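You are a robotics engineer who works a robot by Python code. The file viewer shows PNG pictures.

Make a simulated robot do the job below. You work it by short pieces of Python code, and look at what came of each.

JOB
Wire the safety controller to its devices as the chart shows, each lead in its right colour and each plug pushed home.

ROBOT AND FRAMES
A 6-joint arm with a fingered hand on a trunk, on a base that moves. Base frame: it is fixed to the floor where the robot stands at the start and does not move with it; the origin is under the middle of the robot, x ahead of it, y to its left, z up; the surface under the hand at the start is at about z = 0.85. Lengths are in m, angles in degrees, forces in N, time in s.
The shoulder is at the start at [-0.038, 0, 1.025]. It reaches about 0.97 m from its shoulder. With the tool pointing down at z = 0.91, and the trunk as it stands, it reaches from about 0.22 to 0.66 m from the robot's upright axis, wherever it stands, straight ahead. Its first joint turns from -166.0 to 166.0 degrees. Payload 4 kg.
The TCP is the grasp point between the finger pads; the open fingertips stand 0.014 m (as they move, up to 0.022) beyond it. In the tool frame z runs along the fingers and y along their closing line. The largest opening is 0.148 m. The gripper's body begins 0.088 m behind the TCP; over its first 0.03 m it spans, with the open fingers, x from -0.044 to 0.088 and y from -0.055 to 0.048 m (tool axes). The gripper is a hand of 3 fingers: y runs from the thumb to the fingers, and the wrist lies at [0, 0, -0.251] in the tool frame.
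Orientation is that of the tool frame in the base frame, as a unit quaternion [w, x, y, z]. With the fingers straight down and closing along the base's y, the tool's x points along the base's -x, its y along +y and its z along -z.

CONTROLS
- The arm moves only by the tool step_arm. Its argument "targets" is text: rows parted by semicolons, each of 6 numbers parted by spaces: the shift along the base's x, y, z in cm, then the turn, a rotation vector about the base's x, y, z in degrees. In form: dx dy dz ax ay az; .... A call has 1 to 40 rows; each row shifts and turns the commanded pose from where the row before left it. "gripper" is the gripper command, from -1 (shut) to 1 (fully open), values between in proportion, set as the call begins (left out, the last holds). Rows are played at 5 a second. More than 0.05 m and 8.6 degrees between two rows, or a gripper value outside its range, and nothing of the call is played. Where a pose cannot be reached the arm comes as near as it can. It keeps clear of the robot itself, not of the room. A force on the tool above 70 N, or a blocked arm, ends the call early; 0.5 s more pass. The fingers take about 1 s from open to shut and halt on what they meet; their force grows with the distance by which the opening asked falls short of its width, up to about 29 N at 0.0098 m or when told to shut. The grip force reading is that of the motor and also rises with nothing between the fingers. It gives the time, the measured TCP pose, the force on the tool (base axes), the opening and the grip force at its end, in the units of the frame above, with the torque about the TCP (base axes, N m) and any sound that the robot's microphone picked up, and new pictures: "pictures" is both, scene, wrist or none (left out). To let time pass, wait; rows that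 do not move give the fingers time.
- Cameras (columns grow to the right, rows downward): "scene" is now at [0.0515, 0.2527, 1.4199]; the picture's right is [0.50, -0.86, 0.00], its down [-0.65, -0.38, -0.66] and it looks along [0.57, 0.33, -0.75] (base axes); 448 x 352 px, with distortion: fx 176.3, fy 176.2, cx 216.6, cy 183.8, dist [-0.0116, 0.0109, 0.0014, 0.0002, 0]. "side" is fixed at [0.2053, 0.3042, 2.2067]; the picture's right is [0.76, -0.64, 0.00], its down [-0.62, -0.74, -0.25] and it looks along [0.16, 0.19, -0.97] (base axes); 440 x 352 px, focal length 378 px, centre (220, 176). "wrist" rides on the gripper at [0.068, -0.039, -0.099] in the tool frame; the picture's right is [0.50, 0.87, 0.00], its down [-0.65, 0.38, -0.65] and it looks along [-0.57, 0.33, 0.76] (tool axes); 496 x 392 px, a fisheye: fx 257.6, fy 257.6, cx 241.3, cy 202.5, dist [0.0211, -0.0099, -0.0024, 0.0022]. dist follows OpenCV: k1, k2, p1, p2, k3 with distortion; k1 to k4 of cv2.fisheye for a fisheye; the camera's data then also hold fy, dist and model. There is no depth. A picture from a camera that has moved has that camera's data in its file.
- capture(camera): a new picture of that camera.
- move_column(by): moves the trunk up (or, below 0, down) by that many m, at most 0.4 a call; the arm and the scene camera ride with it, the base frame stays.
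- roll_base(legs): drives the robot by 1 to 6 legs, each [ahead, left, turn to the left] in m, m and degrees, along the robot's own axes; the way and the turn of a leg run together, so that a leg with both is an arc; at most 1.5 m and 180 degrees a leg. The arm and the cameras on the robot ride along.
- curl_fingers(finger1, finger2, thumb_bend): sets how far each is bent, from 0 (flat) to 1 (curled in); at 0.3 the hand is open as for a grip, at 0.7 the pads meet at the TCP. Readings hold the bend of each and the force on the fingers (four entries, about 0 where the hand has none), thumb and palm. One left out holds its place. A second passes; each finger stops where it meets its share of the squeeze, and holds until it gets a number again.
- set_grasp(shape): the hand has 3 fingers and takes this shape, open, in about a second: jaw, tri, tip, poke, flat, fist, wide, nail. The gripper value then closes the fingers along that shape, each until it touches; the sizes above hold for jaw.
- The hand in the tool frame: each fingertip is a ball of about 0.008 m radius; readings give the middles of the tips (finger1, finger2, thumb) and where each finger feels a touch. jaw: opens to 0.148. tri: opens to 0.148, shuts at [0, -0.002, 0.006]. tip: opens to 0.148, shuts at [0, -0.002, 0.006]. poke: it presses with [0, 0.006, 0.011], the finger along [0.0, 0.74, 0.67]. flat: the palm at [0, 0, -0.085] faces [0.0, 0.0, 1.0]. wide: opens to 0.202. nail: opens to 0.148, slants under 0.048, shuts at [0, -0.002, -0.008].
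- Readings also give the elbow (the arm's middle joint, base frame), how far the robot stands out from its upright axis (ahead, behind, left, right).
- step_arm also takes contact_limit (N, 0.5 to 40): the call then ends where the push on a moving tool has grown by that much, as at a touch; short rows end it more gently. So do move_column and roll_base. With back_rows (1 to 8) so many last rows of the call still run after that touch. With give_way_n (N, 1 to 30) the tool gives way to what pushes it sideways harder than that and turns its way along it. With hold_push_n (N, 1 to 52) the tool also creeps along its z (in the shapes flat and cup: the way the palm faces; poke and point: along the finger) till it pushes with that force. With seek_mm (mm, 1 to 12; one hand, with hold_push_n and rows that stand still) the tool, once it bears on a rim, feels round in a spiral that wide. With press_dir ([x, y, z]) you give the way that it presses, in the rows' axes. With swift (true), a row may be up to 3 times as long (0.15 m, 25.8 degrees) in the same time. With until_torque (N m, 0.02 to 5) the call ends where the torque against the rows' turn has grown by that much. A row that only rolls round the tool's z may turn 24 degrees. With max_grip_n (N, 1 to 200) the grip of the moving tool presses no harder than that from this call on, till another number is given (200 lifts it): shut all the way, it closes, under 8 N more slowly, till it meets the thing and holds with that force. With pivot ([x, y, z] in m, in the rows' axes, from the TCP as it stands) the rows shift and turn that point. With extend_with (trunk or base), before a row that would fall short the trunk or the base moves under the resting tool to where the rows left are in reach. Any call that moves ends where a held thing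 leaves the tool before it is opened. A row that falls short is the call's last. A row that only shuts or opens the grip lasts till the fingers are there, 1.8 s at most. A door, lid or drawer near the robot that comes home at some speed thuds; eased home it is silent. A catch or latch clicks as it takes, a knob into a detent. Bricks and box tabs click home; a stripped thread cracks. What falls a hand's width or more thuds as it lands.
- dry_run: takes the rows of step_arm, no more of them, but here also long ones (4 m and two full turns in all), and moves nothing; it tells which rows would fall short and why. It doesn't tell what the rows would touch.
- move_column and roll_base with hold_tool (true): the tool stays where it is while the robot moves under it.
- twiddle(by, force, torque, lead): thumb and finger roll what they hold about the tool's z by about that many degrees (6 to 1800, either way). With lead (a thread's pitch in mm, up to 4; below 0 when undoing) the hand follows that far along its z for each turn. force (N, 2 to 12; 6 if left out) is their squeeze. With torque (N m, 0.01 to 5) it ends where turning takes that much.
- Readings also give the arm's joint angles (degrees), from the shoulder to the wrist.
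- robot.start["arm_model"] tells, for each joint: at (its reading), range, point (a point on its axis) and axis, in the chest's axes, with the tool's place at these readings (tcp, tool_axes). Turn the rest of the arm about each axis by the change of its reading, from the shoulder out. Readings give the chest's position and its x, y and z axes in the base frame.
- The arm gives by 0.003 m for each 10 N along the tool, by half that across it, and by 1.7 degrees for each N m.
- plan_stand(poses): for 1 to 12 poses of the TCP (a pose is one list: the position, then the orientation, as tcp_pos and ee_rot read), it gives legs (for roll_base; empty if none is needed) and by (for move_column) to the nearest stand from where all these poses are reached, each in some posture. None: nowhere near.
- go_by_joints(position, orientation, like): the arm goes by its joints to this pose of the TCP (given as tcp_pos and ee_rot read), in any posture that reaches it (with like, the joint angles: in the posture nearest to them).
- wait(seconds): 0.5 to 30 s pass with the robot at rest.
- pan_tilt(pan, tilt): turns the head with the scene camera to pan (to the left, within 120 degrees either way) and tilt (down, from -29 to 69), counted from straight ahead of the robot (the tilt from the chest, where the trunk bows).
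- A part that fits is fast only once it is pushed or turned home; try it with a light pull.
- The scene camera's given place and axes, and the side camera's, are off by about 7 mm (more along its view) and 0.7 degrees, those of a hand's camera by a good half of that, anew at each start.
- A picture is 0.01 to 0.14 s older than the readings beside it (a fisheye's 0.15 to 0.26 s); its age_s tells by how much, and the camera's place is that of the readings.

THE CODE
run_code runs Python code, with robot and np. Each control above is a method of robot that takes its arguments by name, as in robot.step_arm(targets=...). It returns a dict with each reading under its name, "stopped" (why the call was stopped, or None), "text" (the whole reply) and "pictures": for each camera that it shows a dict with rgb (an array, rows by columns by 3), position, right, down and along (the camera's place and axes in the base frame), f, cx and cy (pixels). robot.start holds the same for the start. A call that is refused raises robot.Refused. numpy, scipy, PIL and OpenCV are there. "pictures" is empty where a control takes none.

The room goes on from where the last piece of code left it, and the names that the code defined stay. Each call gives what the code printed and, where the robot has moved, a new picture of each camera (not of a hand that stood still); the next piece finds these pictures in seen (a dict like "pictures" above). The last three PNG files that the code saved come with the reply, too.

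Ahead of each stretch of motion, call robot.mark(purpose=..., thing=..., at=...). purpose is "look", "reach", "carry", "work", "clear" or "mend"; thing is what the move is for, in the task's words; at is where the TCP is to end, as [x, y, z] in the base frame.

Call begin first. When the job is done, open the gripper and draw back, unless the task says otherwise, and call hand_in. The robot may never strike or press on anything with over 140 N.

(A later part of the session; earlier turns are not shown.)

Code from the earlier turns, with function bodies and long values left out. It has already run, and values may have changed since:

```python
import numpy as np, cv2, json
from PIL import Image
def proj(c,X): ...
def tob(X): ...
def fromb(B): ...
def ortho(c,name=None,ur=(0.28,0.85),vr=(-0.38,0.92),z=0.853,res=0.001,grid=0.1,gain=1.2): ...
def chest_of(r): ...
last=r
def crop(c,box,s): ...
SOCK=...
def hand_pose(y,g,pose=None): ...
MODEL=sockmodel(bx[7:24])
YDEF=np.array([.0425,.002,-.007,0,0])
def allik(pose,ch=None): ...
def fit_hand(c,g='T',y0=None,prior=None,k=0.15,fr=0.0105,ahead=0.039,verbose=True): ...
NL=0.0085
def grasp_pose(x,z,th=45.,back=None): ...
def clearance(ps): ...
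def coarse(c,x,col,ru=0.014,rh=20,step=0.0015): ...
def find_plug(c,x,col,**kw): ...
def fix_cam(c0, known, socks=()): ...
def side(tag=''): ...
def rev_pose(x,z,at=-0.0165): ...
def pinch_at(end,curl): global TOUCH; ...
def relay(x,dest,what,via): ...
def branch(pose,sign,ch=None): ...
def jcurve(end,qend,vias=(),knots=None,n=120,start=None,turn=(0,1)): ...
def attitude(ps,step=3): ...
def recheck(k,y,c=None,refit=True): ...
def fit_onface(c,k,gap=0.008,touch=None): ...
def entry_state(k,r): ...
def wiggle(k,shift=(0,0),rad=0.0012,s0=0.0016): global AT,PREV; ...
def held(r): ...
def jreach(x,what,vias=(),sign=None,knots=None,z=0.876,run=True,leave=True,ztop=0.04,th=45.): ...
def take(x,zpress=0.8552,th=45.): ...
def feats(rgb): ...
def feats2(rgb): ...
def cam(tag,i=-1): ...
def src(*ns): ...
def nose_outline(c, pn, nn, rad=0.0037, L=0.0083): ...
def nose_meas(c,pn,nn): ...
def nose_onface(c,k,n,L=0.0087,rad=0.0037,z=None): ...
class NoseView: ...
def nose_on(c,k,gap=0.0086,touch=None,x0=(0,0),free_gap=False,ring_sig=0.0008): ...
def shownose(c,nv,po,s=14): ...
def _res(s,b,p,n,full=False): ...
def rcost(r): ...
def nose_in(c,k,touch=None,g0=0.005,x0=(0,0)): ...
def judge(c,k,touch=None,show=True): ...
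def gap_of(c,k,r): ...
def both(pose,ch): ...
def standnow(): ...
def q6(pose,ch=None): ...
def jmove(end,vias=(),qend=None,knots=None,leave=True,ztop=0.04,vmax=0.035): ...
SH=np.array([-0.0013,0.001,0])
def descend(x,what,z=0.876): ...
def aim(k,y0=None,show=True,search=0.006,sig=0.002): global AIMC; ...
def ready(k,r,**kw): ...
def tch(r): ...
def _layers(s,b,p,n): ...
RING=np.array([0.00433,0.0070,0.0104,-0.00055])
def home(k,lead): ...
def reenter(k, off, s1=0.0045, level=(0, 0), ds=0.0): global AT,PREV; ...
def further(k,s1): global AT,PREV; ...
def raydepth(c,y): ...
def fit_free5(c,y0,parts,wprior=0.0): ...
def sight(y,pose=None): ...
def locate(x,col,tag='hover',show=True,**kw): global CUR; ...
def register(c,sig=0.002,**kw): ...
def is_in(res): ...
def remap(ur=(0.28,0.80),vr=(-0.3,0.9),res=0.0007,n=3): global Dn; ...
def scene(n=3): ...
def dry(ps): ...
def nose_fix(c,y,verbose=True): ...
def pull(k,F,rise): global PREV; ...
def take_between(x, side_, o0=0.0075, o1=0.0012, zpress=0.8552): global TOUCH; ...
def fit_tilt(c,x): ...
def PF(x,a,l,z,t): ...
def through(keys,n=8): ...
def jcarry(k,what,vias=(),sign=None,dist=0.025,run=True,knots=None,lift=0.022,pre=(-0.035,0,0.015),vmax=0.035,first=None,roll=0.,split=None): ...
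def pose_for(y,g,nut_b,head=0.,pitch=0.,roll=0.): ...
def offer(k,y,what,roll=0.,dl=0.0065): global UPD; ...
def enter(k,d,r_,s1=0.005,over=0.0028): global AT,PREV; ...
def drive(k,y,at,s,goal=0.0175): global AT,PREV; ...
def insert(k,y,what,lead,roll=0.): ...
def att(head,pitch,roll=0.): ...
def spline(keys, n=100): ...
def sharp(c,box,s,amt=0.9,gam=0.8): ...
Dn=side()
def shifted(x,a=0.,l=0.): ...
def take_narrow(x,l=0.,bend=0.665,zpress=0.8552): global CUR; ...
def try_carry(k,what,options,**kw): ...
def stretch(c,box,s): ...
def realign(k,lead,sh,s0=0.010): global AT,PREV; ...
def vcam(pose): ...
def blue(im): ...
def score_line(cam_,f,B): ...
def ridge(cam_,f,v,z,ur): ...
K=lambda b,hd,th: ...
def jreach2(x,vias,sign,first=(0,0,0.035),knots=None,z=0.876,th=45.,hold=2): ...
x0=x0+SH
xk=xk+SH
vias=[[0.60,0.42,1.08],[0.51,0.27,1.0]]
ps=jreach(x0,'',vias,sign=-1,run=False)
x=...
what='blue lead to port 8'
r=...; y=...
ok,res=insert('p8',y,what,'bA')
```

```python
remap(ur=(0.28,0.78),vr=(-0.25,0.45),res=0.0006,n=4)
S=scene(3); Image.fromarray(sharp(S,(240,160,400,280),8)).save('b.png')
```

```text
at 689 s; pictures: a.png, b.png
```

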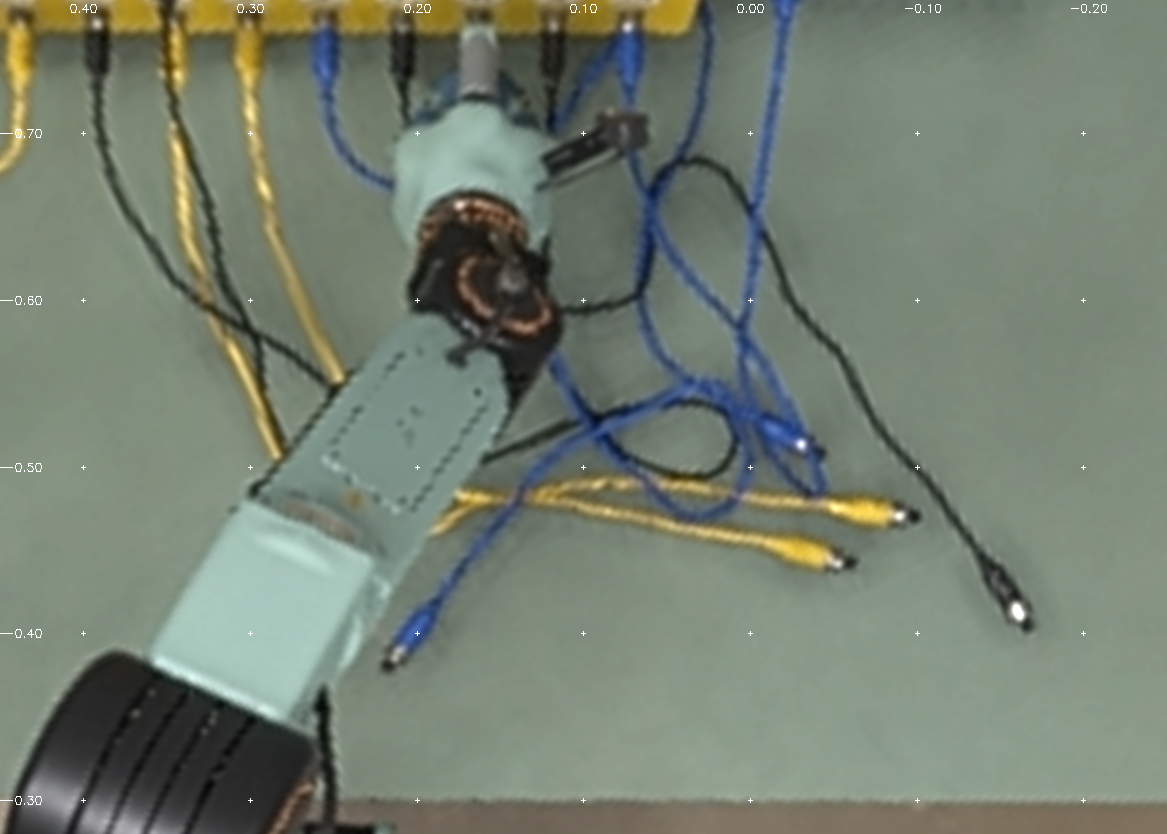

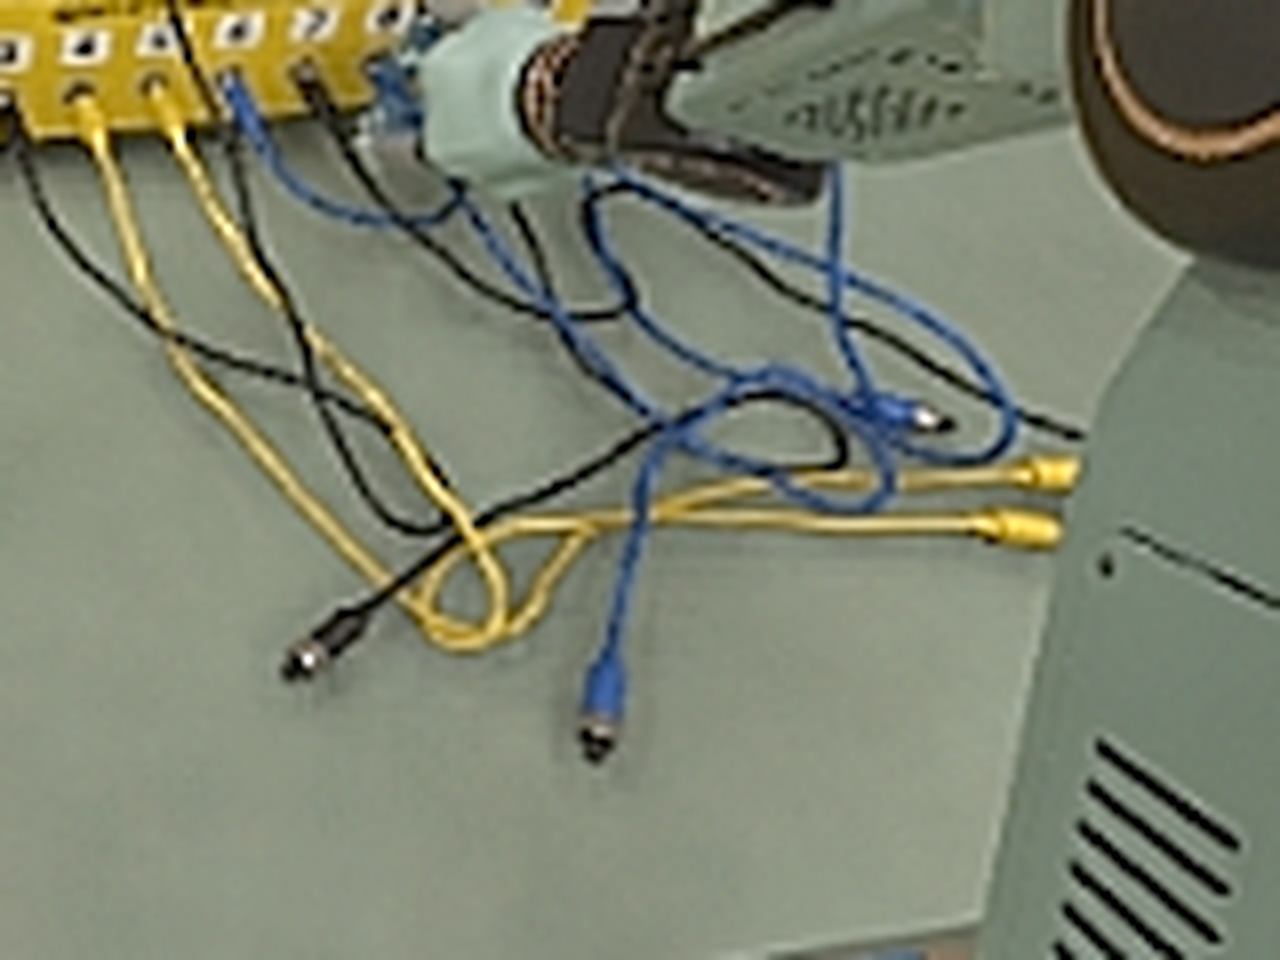

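```python
x0,e=find_plug(Dn,[0.40,0.203,148],'b',ru=0.008,rh=16); x0=x0+SH; print(x0,e)
ch=chest_of(last)
for z in(0.857,0.9): print(z,both(grasp_pose(x0,z),ch))
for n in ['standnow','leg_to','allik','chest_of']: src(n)
```

```text
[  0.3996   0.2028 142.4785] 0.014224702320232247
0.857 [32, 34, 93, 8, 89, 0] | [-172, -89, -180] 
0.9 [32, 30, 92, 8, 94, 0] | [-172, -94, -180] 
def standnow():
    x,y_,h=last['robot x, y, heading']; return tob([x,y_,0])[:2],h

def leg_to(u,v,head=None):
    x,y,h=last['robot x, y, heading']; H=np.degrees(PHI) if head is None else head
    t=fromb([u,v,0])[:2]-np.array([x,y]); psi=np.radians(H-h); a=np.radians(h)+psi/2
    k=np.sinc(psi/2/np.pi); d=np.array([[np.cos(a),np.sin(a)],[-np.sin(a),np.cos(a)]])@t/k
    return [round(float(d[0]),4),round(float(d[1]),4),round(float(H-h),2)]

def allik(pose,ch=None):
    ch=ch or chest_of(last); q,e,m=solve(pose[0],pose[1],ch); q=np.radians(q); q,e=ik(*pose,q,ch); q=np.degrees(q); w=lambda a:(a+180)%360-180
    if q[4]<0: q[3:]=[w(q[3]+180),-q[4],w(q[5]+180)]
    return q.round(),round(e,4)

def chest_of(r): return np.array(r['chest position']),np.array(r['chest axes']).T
at 689 s; pictures: none, as the robot has not moved
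```

```python
for x_ in([0.45,-0.035,-100],[0.472,-0.07,-92],[0.424,-0.151,-149],[0.52,-0.02,-120]): print(x_,both(grasp_pose(x_,0.876),ch))
for k,ro in(('stopB',25),('gateA',0),('send',0),('send',25),('send',-25),('dump',25),('dump',-25)): print(k,ro,both(pose_for(YDEF,'T',SOCK[k]+[-0.015-NL,0,0.001],roll=ro),ch))
vias=[[0.57,0.17,1.01],[0.47,0.19,0.99]]
for kn in(None,[[0.4,-70,35,-85]],[[0.35,-60,30,-95],[0.7,-20,70,-45]]):
    ps=jreach(x0,'',vias,sign=1,knots=kn,run=False); dry(ps)
    print('  wrist',[tob(p-0.251*R[:,2]).round(2).tolist() for p,R in ps[::5]])
```

```text
[0.45, -0.035, -100] [29, 21, 114, -67, 41, -52] | [113, -41, 128] 
[0.472, -0.07, -92] [33, 23, 112, -73, 34, -57] | [107, -34, 123] 
[0.424, -0.151, -149] [41, 49, 61, -36, 80, -60] | [144, -80, 120] 
[0.52, -0.02, -120] [23, 35, 86, -46, 64, -57] | [134, -64, 123] 
stopB 25 [-25, 8, 106, -33, 7, -116] | [147, -7, 64] 
gateA 0 [-25, 7, 104, -55, 26, -114] | [125, -26, 66] 
send 0 [-8, 2, 111, -28, 14, -148] | [152, -14, 32] 
send 25 [4, 3, 113, 73, 22, 125] | [-107, -22, -55] 
send -25 [-19, 6, 109, -73, 35, -118] | [107, -35, 62] 
dump 25 [55, 56, 26, 58, 81, 132] | [-122, -81, -48] 
dump -25 [46, 27, 78, 54, 28, 87] | [-126, -28, -93] 
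  clearance palm, wrist, camera, thumb [0.067 0.141 0.065 0.018] lowest tcp 0.887
  head/pitch/roll [(-2, 1, 0), (-20, 0, 6), (-47, -3, 16), (-73, -11, 24), (-100, -22, 24), (-132, -29, 16), (-165, -27, 7), (165, -15, 0), (142, 0, 0), (142, 0, 0)]
rows 38 endJ [32. 32. 93.  8. 91. -0.] margin [132.  81.  26.  82.  22.  57.] min|J6| 1 err 0.0000 wrist umax 0.554
  DRY: every row is in reach
  wrist [[0.52, 0.17, 1.09], [0.48, 0.22, 1.14], [0.46, 0.27, 1.19], [0.47, 0.29, 1.22], [0.49, 0.28, 1.23], [0.52, 0.22, 1.2], [0.55, 0.12, 1.13], [0.55, 0.08, 1.06]]
  clearance palm, wrist, camera, thumb [0.067 0.128 0.065 0.018] lowest tcp 0.887
  head/pitch/roll [(-2, 1, 0), (-18, -1, -8), (-47, 1, -8), (-75, 0, -2), (-103, -4, 2), (-132, -8, 3), (-161, -9, 1), (169, -6, 0), (142, 0, 0), (142, 0, 0)]
rows 38 endJ [32. 32. 93.  8. 91. -0.] margin [132.  84.  25.  80.  22.  57.] min|J6| 4 err 0.0000 wrist umax 0.567
  DRY: every row is in reach
  wrist [[0.52, 0.17, 1.09], [0.48, 0.27, 1.16], [0.47, 0.34, 1.18], [0.5, 0.35, 1.18], [0.54, 0.31, 1.18], [0.56, 0.22, 1.15], [0.56, 0.12, 1.11], [0.55, 0.08, 1.06]]
  clearance palm, wrist, camera, thumb [0.067 0.141 0.065 0.018] lowest tcp 0.887
  head/pitch/roll [(-2, 1, 0), (-19, -1, -6), (-48, -2, -4), (-76, -8, 2), (-103, -15, 6), (-132, -21, 4), (-163, -19, 0), (167, -11, -3), (142, 0, 0), (142, 0, 0)]
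rows 38 endJ [32. 32. 93.  8. 91. -0.] margin [132.  85.  28.  81.  22.  57.] min|J6| 3 err 0.0000 wrist umax 0.554
  DRY: every row is in reach
  wrist [[0.52, 0.17, 1.09], [0.48, 0.26, 1.16], [0.49, 0.32, 1.2], [0.51, 0.31, 1.22], [0.53, 0.28, 1.22], [0.55, 0.2, 1.19], [0.55, 0.12, 1.12], [0.55, 0.08, 1.06]]
at 689 s; pictures: scene, wrist, side
```

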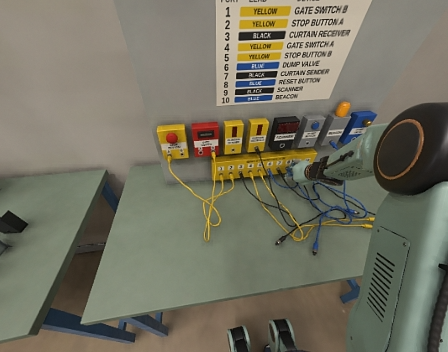

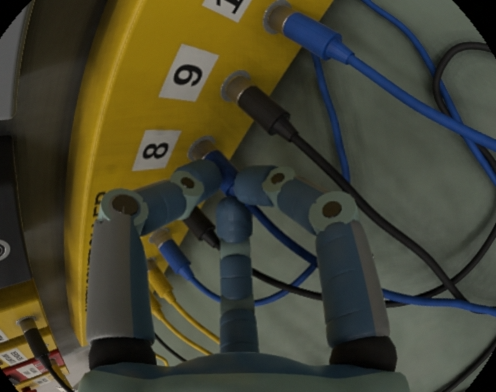

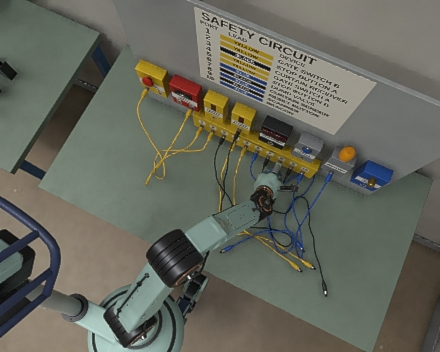

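```python
r=jreach(x0,'blue lead (port 8)',vias,sign=1,knots=[[0.35,-60,30,-95],[0.7,-20,70,-45]]); x=locate(x0,'b',ru=.009,rh=12)
```

```text
clearance palm, wrist, camera, thumb [0.067 0.141 0.065 0.018] lowest tcp 0.887
  head/pitch/roll [(-2, 1, 0), (-19, -1, -6), (-48, -2, -4), (-76, -8, 2), (-103, -15, 6), (-132, -21, 4), (-163, -19, 0), (167, -11, -3), (142, 0, 0), (142, 0, 0)]
rows 38 endJ [32. 32. 93.  8. 91. -0.] margin [132.  85.  28.  81.  22.  57.] min|J6| 3 err 0.0000 wrist umax 0.554
t 696.5 stop None tcpB [0.4115 0.1898 0.8876] F [ 0.6  0.4 -0.5] J [32.6, 32.3, 93.1, 8.2, 90.7, -0.4]
  off [-2.  -2.3  0.6] mm [ 0.22 -0.4  -0.34] deg
  plug [  0.4001   0.2008 142.9813] e 0.019 dz 0.2 tips rel [[-39.9, -17.1, 18.0], [-39.8, 20.4, 18.4]]
at 697 s; pictures: scene, wrist, side, a.png
```

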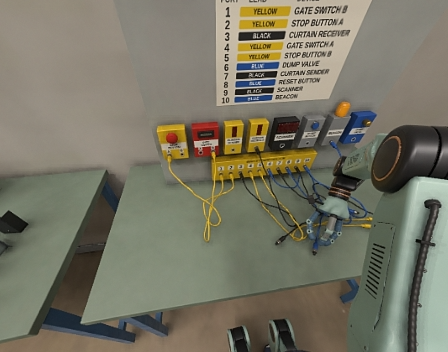

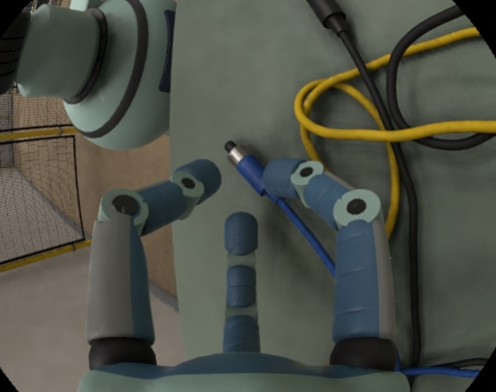

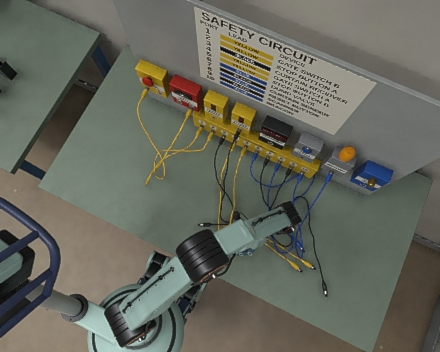

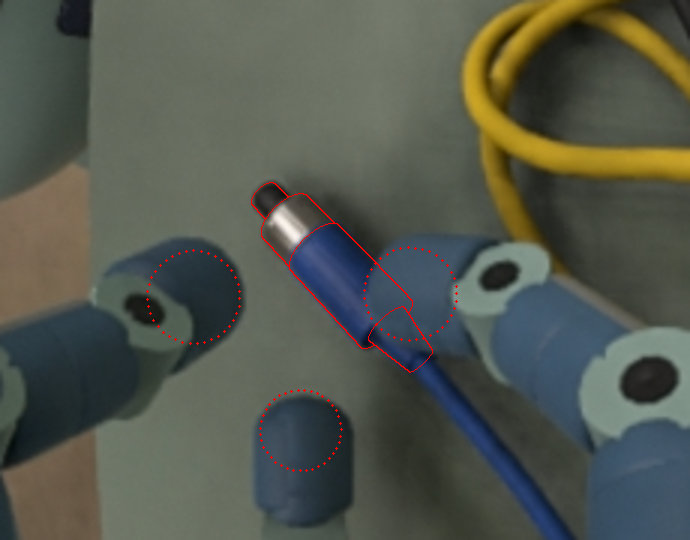

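```python
r=take(x); print(held(r))
what='blue lead (port 8) to the reset button'
if held(r):
    r=try_carry('reset',what,[([[0.45,0.20,0.96],[0.55,0.17,1.05]],None),([[0.48,0.19,0.96],[0.57,0.15,1.05]],None)],sign=1,vmax=0.03)
    y,r=ready('reset',r)
```

```text
t 698.2 stop None tcpB [0.4166 0.1897 0.8677] F [-0.2 -0.1  6.5] J [31.7, 34.8, 92.0, 7.6, 89.3, -0.1]
  off [ 2.5 -0.5  1.5] mm [-0.31  0.27  0.2 ] deg
  pressed [1.8, 2.9] stop None
open 0.0117 grip 3.6 bend [0.69, 0.7, 0.63] ff [3.6, 3.7, 0.1, 0.0, 0.0, 0.1] tips [[0.0109, 0.0034, 0.0038], [-0.0073, 0.0038, 0.0039], [-0.0003, -0.0211, 0.0059]] touch [[0.0056, 0.0037, 0.007], [-0.0013, 0.004, 0.0048], None] tq [0.02, -0.01, 0.0]
open 0.0085 grip 8.2 bend [0.71, 0.71, 0.63] ff [8.3, 7.9, 0.0, 0.1, 0.0, 0.0] tips [[0.0096, 0.0005, 0.003], [-0.0086, -0.0005, 0.0038], [-0.0003, -0.0211, 0.0059]] touch [[0.0047, 0.0015, 0.0047], [-0.0028, 0.0008, 0.0051], None] tq [-0.01, 0.04, 0.03]
True
  clearance palm, wrist, camera, thumb [0.096 0.137 0.09  0.048] lowest tcp 0.879
  head/pitch/roll [(143, 0, 0), (129, -10, 2), (112, -20, 0), (92, -26, -4), (71, -26, -11), (51, -21, -15), (33, -14, -15), (17, -6, -11), (2, 0, -1), (0, 0, 0)]
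rows 30 endJ [ 35.  12.  98.  59.  34. 105.] margin [124.  84.  43. 105.  25.  67.] min|J6| 34 err 0.0000 wrist umax 0.559
  DRY: every row is in reach
  clearance palm, wrist, camera, thumb [0.096 0.137 0.09  0.048] lowest tcp 0.879
  head/pitch/roll [(143, 0, 0), (129, -10, 2), (112, -20, 0), (92, -26, -4), (71, -26, -11), (51, -21, -15), (33, -14, -15), (17, -6, -11), (2, 0, -1), (0, 0, 0)]
rows 30 endJ [ 35.  12.  98.  59.  34. 105.] margin [124.  84.  43. 105.  25.  67.] min|J6| 34 err 0.0000 wrist umax 0.559
t 706.2 stop None tcpB [0.6768 0.1081 1.0461] F [ 0.9 -0.1  0. ] J [35.2, 12.2, 98.3, 59.1, 33.9, 104.0]
  off [ 0.4  1.  -1. ] mm [-0.18 -0.26  0.01] deg
open 0.0086 grip 7.8 bend [0.71, 0.71, 0.63] ff [7.8, 7.6, 0.1, 0.1, 0.1, 0.0] tips [[0.0089, 0.0, 0.003], [-0.0086, -0.0005, 0.0038], [-0.0003, -0.0211, 0.0059]] touch [[0.0039, 0.0012, 0.0051], [-0.003, 0.0007, 0.0051], None] tq [-0.02, 0.0, 0.0]
  panel shift [-2.4  2.6 -1.4] {'reset': 0.1}
  in hand: nut [42.6  0.5 -2.8] yaw,pitch [1.4 3.3] ahead of touch 39.6 axis off touch [-0.1 -0.8] tip [51.1  0.7 -2.3] e 0.024
  nose off px [ 0.07 -0.03 -0.08] -> mm side, along [-0.04 -0.02] n 23 res 0.15
  y [42.6  0.5 -2.8] [1.4 3.3] tip-socket [-25.8  -1.9   6.4] dir [0.998 0.023 0.061] nut-tips [40.   0.6 -0.6]
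at 706 s; pictures: scene, wrist, side, a.png
```

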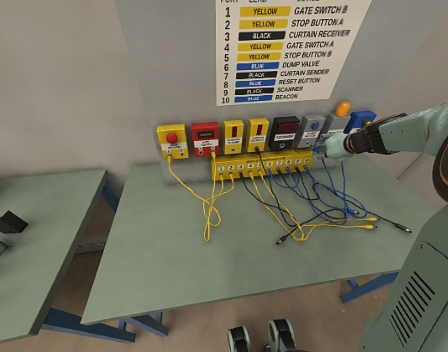

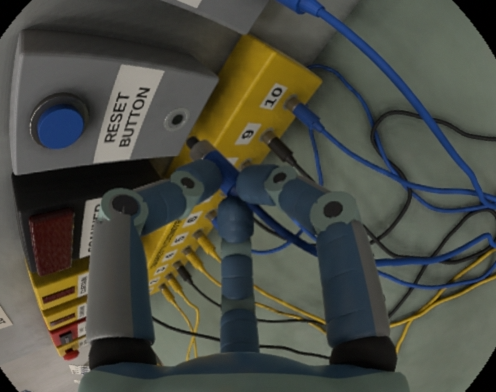

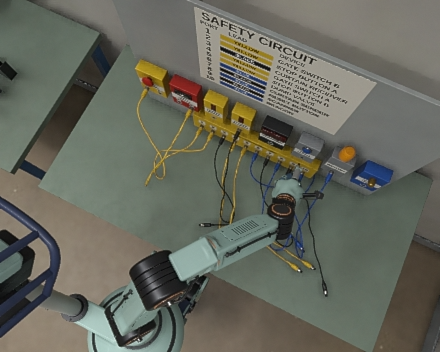

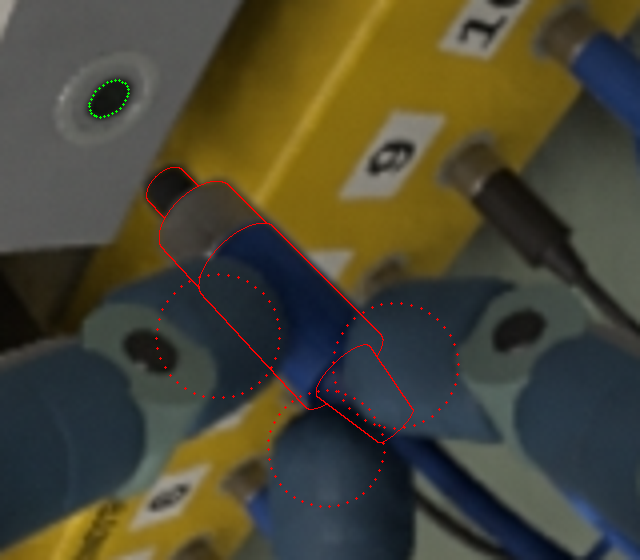

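```python
d,d2,r_=offer('reset',y,what)
```

```text
rows 8 endJ [ 33.  15.  92.  47.  35. 118.] margin [129.  97.  49. 106.  80.  54.] min|J6| 34 err 0.0000 wrist umax 0.531
t 707.9 stop None tcpB [0.699  0.1073 1.0475] F [0.4 0.2 0.2] J [32.7, 15.2, 91.2, 46.2, 35.0, 119.1]
  off [ 1.4 -1.4  1.4] mm [-0.05  0.26 -0.08] deg
  F [ 0.1  0.1 -0.2]
  panel shift [-2.2  1.1 -2.9] {'reset': 0.0}
  tip-socket [-3.9 -0.9  6.7] off the sight line: by the earlier fit [2.11 2.07] seen now [1.86 2.96] ring [-0.  -0.7] cost 0.161
at 708 s; pictures: scene, wrist, side, c.png
```

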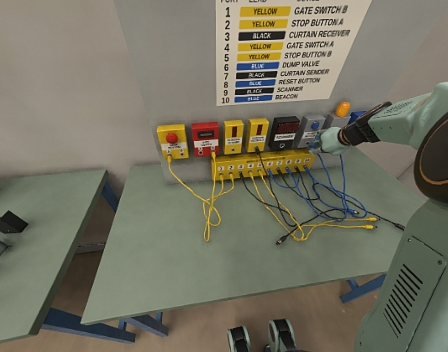

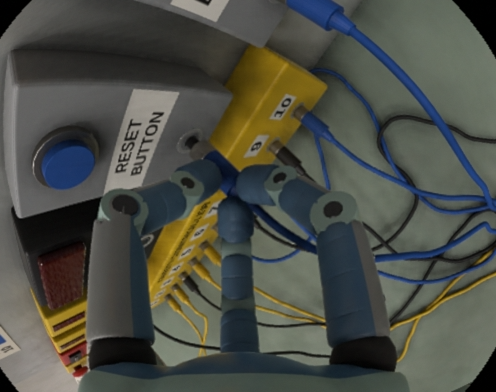

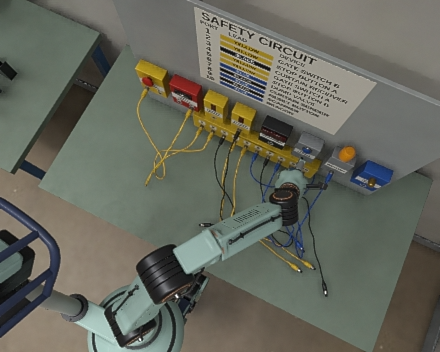

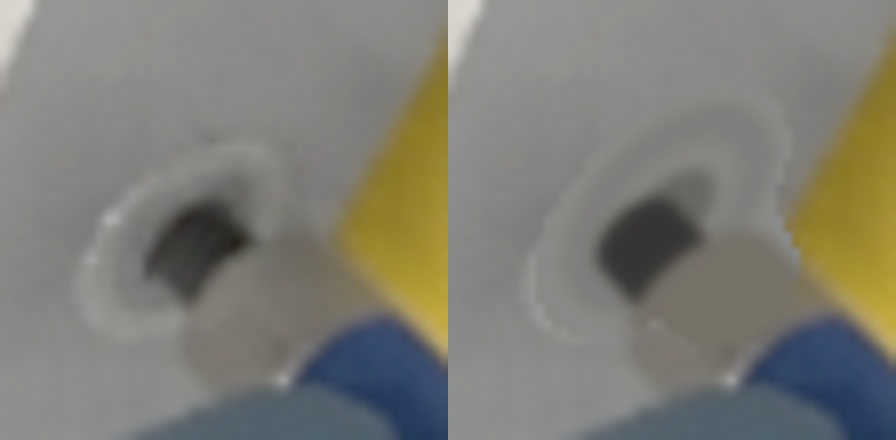

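```python
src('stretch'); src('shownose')
k='reset'; c=cam('offer reset')
for kk in SOCK: SOCK[kk]=MODEL[kk]+np.array([-0.0022,0.0026,-0.0014])
pn,nn=hand_pose(y,'T'); d=tob(pn+nn*NL)-SOCK[k]; off=lambda d:((d-r_*d[0]/r_[0])[1:]*1e3).round(2)
xa,_,nv,pa=nose_on(c,k,gap=0.0086-d[0],x0=d[1:],touch=tch(last),ring_sig=0.002); d2=np.r_[d[0],xa[2:]]
print('tip-socket',(d*1e3).round(1),off(d),off(d2),'ring',(xa[:2]*1e3).round(1),'cost %.3f'%rcost(nv.res(*pa)))
uv=np.round(proj(c,fromb(SOCK[k]))[0]).astype(int); box=(uv[0]-24,uv[1]-22,uv[0]+28,uv[1]+26); s=20
im=crop(c,box,s).astype(float); g=im.mean(2); lo,hi=np.percentile(g,30),np.percentile(g,92); im=np.clip((im-lo)/(hi-lo)*200+30,0,255).astype(np.uint8).copy()
th=np.linspace(0,2*np.pi,40)
for ctr,col in((SOCK[k],(255,0,0)),(SOCK[k]+[0,xa[0],xa[1]],(0,255,0))):
    for rad in(RING[0],RING[2]):
        for a in proj(c,fromb(ctr+np.c_[np.full(40,RING[3]),rad*np.cos(th),rad*np.sin(th)])): cv2.circle(im,(int((a[0]-box[0]+.5)*s),int((a[1]-box[1]+.5)*s)),2,col,-1)
Image.fromarray(im).save('a.png')
im=shownose(c,nv,pa,8); h=im.shape[0]//2; Image.fromarray(np.hstack([im[:h],im[h:]])).save('c.png')
```

```text
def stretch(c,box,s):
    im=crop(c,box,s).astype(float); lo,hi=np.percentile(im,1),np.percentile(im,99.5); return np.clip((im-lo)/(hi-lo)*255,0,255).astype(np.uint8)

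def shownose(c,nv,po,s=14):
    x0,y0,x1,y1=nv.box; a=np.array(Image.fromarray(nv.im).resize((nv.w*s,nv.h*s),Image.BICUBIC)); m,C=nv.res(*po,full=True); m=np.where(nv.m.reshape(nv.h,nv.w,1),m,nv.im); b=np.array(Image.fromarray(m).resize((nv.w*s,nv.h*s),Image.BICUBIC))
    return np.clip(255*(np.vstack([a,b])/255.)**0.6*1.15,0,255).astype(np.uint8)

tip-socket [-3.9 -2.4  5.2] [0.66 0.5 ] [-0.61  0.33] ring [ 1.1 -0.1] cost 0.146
at 708 s; pictures: a.png, c.png
```

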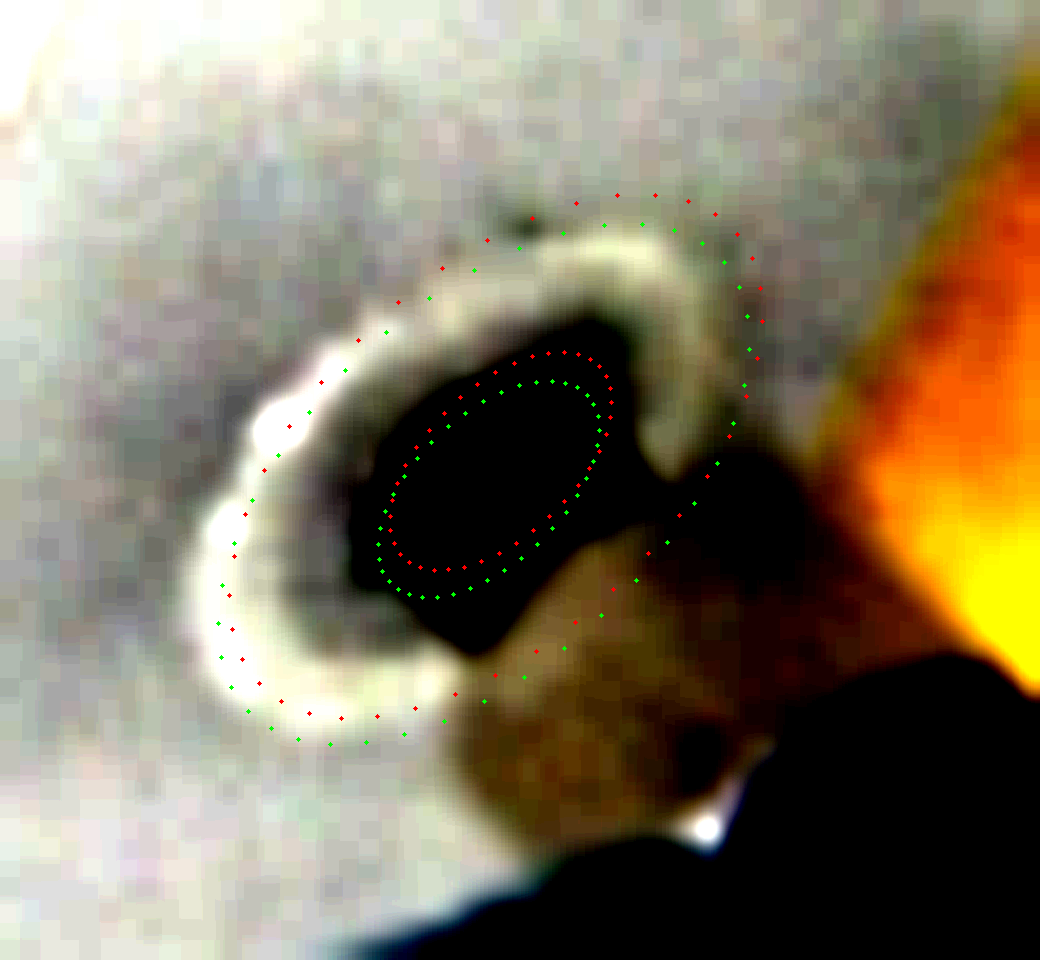

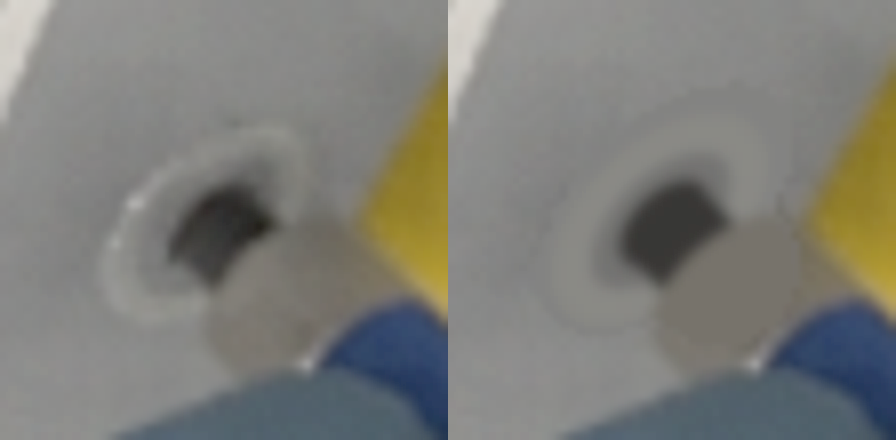

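```python
for kk in SOCK: SOCK[kk]=SOCK[kk]+[0,0.0013,0.0005]
dd=r_*d[0]/r_[0]+np.array([0,-0.0007,-0.0003]); res=enter(k,dd,r_); print(res)
```

```text
t 710.2 stop None tcpB [0.7055 0.1118 1.0441] F [-6.9  0.7 -1.2] J [31.8, 16.0, 90.3, 45.2, 34.6, 120.4]
  off [-1.2 -1.2  0.3] mm [ 0.1   0.11 -0.01] deg
  force [-7.1 -0.2 -0.8] [9.8, 9.6]
  on rim: ring [ 0.  -3.3] nose off [-2.19  2.88] cost 0.235 | in hole: gap 6.3 cost 0.139
(array([-0.0022,  0.0029]), np.float64(0.006312330638051824), 0.2346199905258494, 0.13915593902702048, np.float64(7.122836722921558))
at 710 s; pictures: scene, wrist, side, a.png
```

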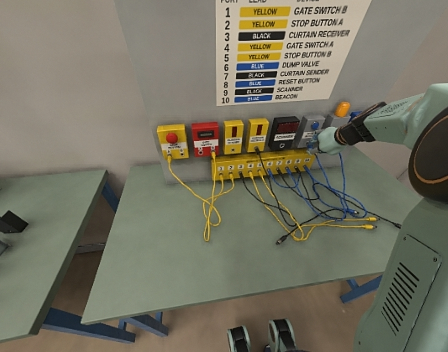

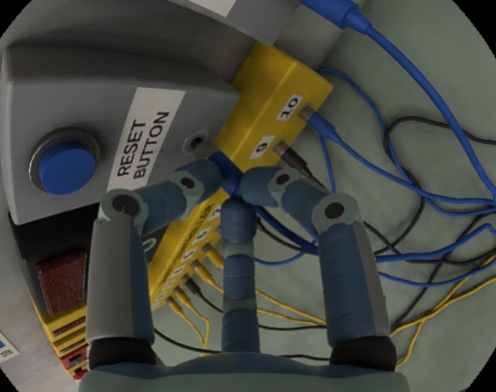

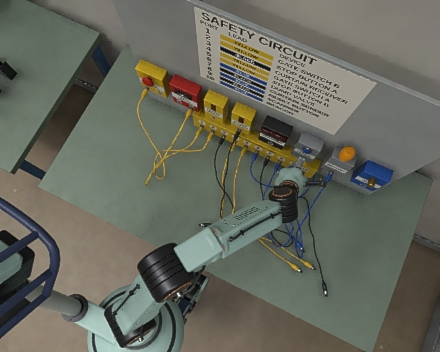

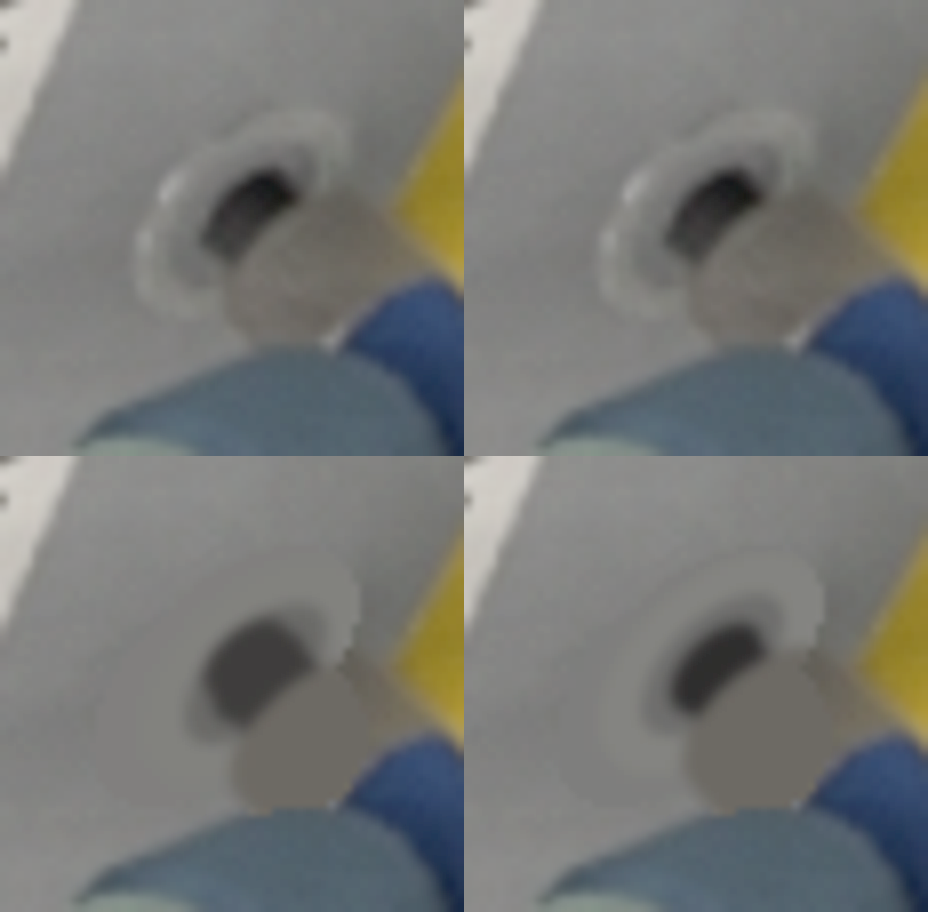

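```python
home('reset','bA')
remap(ur=(0.28,0.78),vr=(-0.25,0.45),res=0.0006,n=4); import shutil; shutil.copy('a.png','b.png')
c=cam('pull reset'); Image.fromarray(sharp(c,(20,90,260,260),5)).save('a.png')
```

```text
t 711.7 stop None tcpB [0.7139 0.1105 1.0491] F [-14.7   0.3  -0.8] J [31.2, 17.1, 87.5, 42.8, 35.5, 123.3]
  off [-5.2 -2.5  2.2] mm [ 0.08  0.22 -0.12] deg
  push 14.7 N snap [11.9, 12.4, 0.0, 0.0, 0.0, 0.0]
t 713.1 stop None tcpB [0.7082 0.1098 1.0435] F [ 3.  -0.   0.5] J [31.8, 16.2, 89.9, 45.5, 34.5, 120.2]
  off [ 1.6 -3.2  0.7] mm [-0.02 -0.1  -0.06] deg
  pull 2.6 N None
  HOME
at 713 s; pictures: scene, wrist, side, b.png, a.png
```

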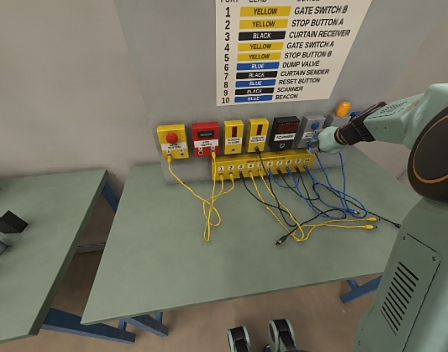

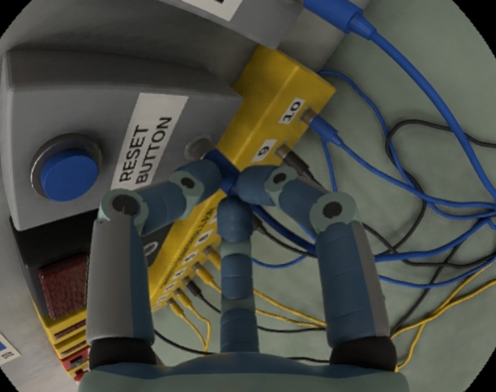

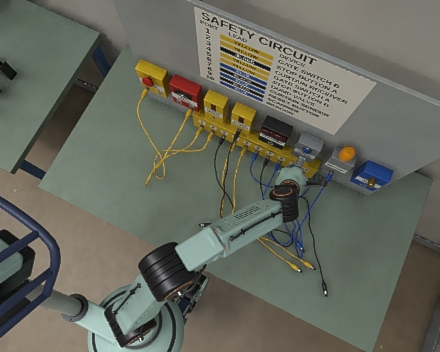

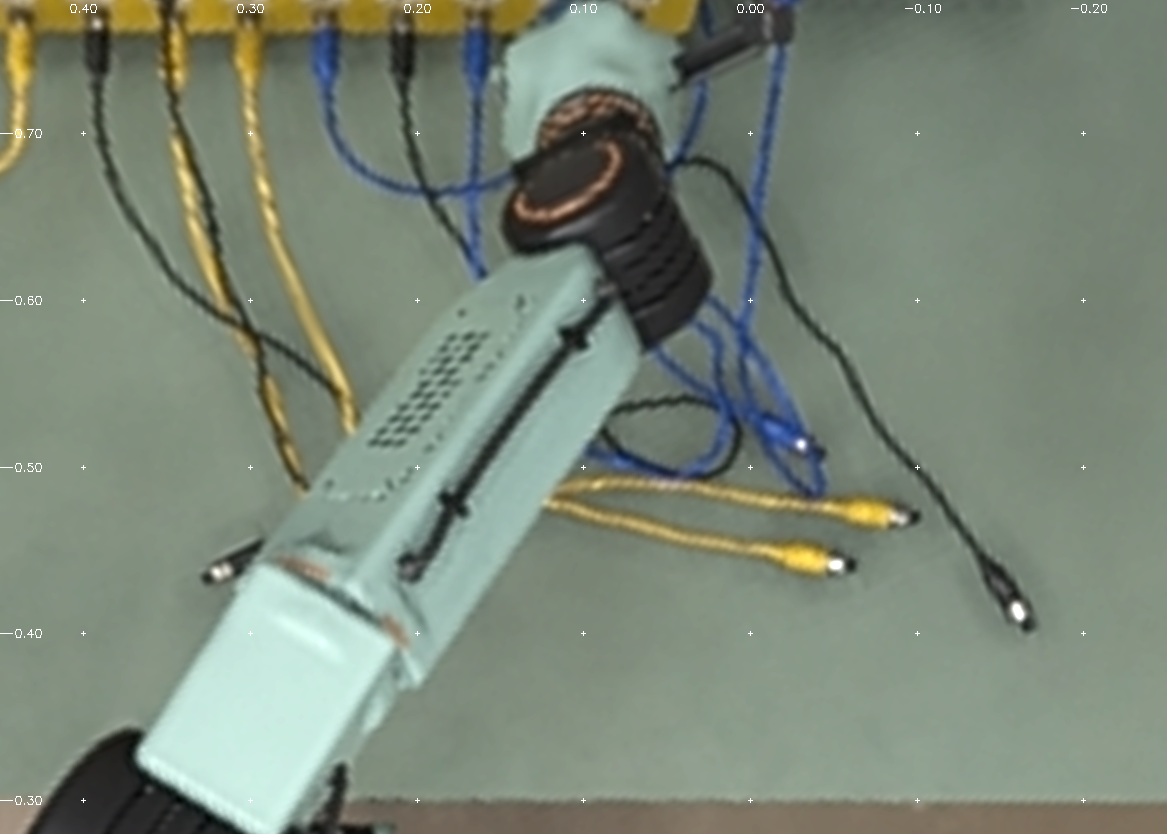

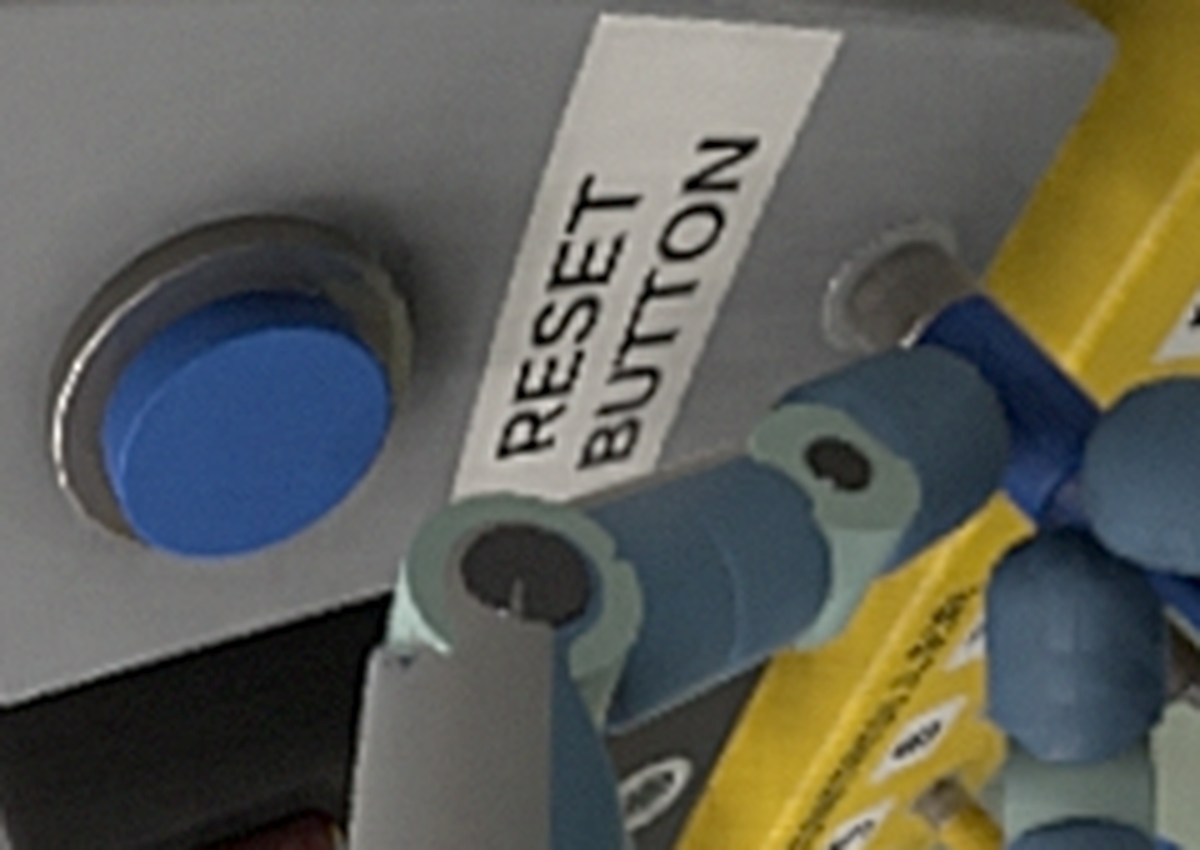

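```python
x0=xk.copy(); vias=[[0.58,0.15,1.08],[0.48,0.26,1.0]]
ps=jreach(x0,'',vias,sign=1,run=False)
if dry(ps):
    r=jreach(x0,'black lead (port 9)',vias,sign=1); x=locate(x0,'k',ru=.011,rh=16)
```

```text
clearance palm, wrist, camera, thumb [0.058 0.153 0.053 0.015] lowest tcp 0.887
  head/pitch/roll [(-1, -3, 0), (13, -9, -8), (40, -18, -11), (71, -20, -5), (100, -11, 0), (116, 0, 0), (116, 0, 0)]
rows 25 endJ [ 29.  27. 103.  28.  83.  18.] margin [126.  84.  38. 119.  31.  51.] min|J6| 35 err 0.0000 wrist umax 0.543
  DRY: every row is in reach
  clearance palm, wrist, camera, thumb [0.058 0.153 0.053 0.015] lowest tcp 0.887
  head/pitch/roll [(-1, -3, 0), (13, -9, -8), (40, -18, -11), (71, -20, -5), (100, -11, 0), (116, 0, 0), (116, 0, 0)]
rows 25 endJ [ 29.  27. 103.  28.  83.  18.] margin [126.  84.  38. 119.  31.  51.] min|J6| 35 err 0.0000 wrist umax 0.543
t 718.2 stop None tcpB [0.449  0.2909 0.8856] F [-0.3 -0.5  0.4] J [28.9, 26.9, 103.6, 28.0, 82.2, 17.9]
  off [-1.4 -0.1 -1.4] mm [ 0.15 -0.22 -0.23] deg
  plug [  0.4432   0.3018 114.3954] e 0.018 dz 0.0 tips rel [[-35.7, -19.4, 17.6], [-36.8, 18.2, 16.0]]
at 718 s; pictures: scene, wrist, side, a.png
```

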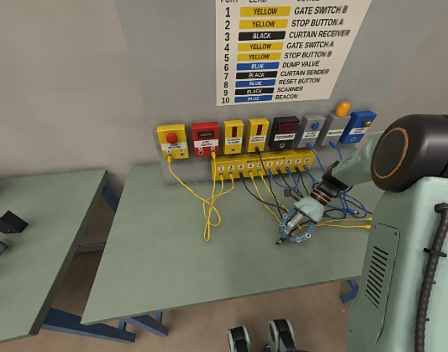

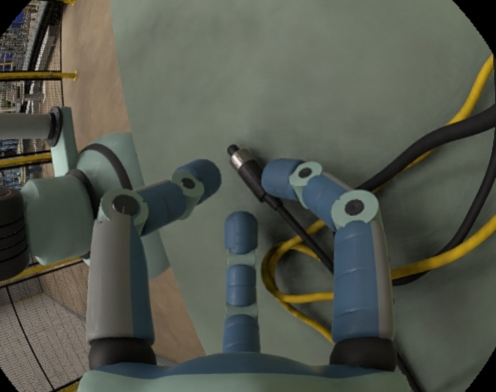

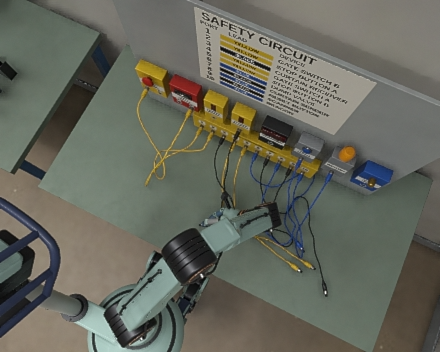

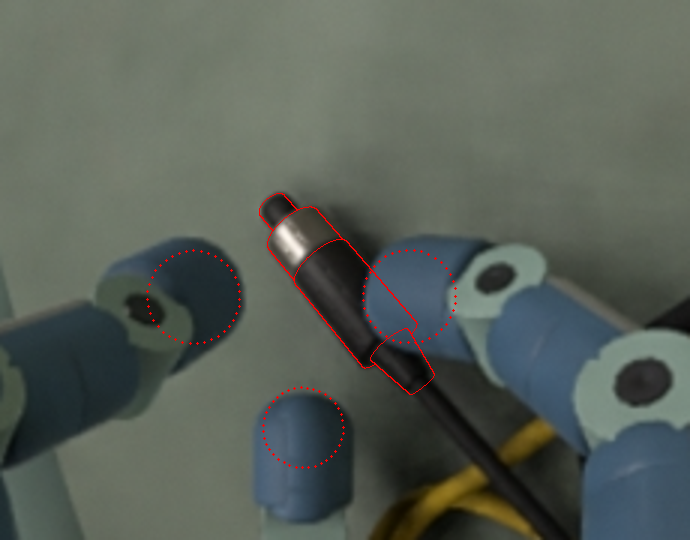

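```python
r=take(x); print(held(r))
what='black lead (port 9) to the scanner'
if held(r):
    r=try_carry('scan',what,[([[0.445,0.355,0.905],[0.485,0.395,0.98],[0.57,0.32,1.06]],None),([[0.46,0.35,0.905],[0.51,0.385,0.98],[0.59,0.31,1.06]],None)],sign=1,first=[-0.002,0.006,0.016],vmax=0.028,pre=(-0.03,0.015,0.012))
    y,r=ready('scan',r)
    remap2=ortho(side(),'b.png',ur=(0.28,0.78),vr=(-0.25,0.55),z=0.855,res=0.0006,gain=1.35)
```

```text
t 719.9 stop None tcpB [0.4504 0.2845 0.8694] F [ 0.1 -1.4  8.7] J [29.7, 29.1, 103.3, 28.5, 80.2, 18.2]
  off [-0.  -1.3  3.2] mm [-0.46  0.31  0.28] deg
  pressed [3.3, 2.4] stop None
open 0.0096 grip 4.3 bend [0.71, 0.7, 0.63] ff [4.1, 4.4, 0.0, 0.0, 0.1, 0.1] tips [[0.0079, 0.002, 0.0041], [-0.0095, 0.0026, 0.0045], [-0.0003, -0.0211, 0.0059]] touch [[0.0023, 0.001, 0.0043], [-0.0034, 0.0009, 0.0051], None] tq [0.02, -0.03, -0.03]
open 0.0087 grip 7.5 bend [0.71, 0.71, 0.63] ff [6.9, 7.7, 0.0, 0.0, 0.7, 0.0] tips [[0.008, 0.0015, 0.0025], [-0.0073, 0.0011, 0.0033], [-0.0007, -0.0217, 0.006]] touch [[0.0036, -0.0012, 0.003], [-0.0033, -0.0009, 0.0038], [0.0011, -0.0169, 0.0101]] tq [0.01, -0.02, 0.01]
True
  clearance palm, wrist, camera, thumb [0.095 0.17  0.089 0.048] lowest tcp 0.878
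  head/pitch/roll [(114, 0, 0), (104, -7, 4), (88, -15, -3), (68, -15, -9), (49, -12, -13), (31, -7, -11), (13, -3, -6), (0, 0, 0), (0, 0, 0)]
rows 26 endJ [ 22.   4. 108.  54.  22. 115.] margin [135.  75.  27. 110.  34.  57.] min|J6| 22 err 0.0000 wrist umax 0.525
  DRY: every row is in reach
  clearance palm, wrist, camera, thumb [0.095 0.17  0.089 0.048] lowest tcp 0.878
  head/pitch/roll [(114, 0, 0), (104, -7, 4), (88, -15, -3), (68, -15, -9), (49, -12, -13), (31, -7, -11), (13, -3, -6), (0, 0, 0), (0, 0, 0)]
rows 26 endJ [ 22.   4. 108.  54.  22. 115.] margin [135.  75.  27. 110.  34.  57.] min|J6| 22 err 0.0000 wrist umax 0.525
t 727.7 stop None tcpB [0.6772 0.2221 1.0433] F [-0.1  0.3 -1.5] J [21.8, 4.2, 108.9, 56.2, 22.1, 112.9]
  off [ 0.4  1.2 -1.6] mm [ 0.01 -0.27 -0.02] deg
open 0.0088 grip 7.7 bend [0.71, 0.71, 0.63] ff [6.8, 7.5, 0.0, 0.1, 0.8, 0.0] tips [[0.008, 0.0015, 0.0025], [-0.0073, 0.0011, 0.0033], [-0.0007, -0.0217, 0.006]] touch [[0.0036, -0.0012, 0.0022], [-0.0029, 0.0007, 0.0031], [0.0012, -0.0156, 0.0096]] tq [0.0, 0.03, 0.0]
  panel shift [-2.   2.3  0.5] {'scan': 0.0}
  in hand: nut [ 44.9   2.6 -10.8] yaw,pitch [  1.8 -11.5] ahead of touch 42.9 axis off touch [ 1.7 -0.4] tip [ 53.2   2.9 -12.5] e 0.027
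  nose off px [ 0.56 -0.83 -0.09] -> mm side, along [-0.59  0.33] n 16 res 0.10
  y [ 45.3   2.3 -11.2] [  1.1 -12.1] tip-socket [-23.5   5.2  -6.6] dir [ 0.979  0.019 -0.201] nut-tips [44.1  2.6 -8.2]
at 728 s; pictures: scene, wrist, side, a.png, b.png
```

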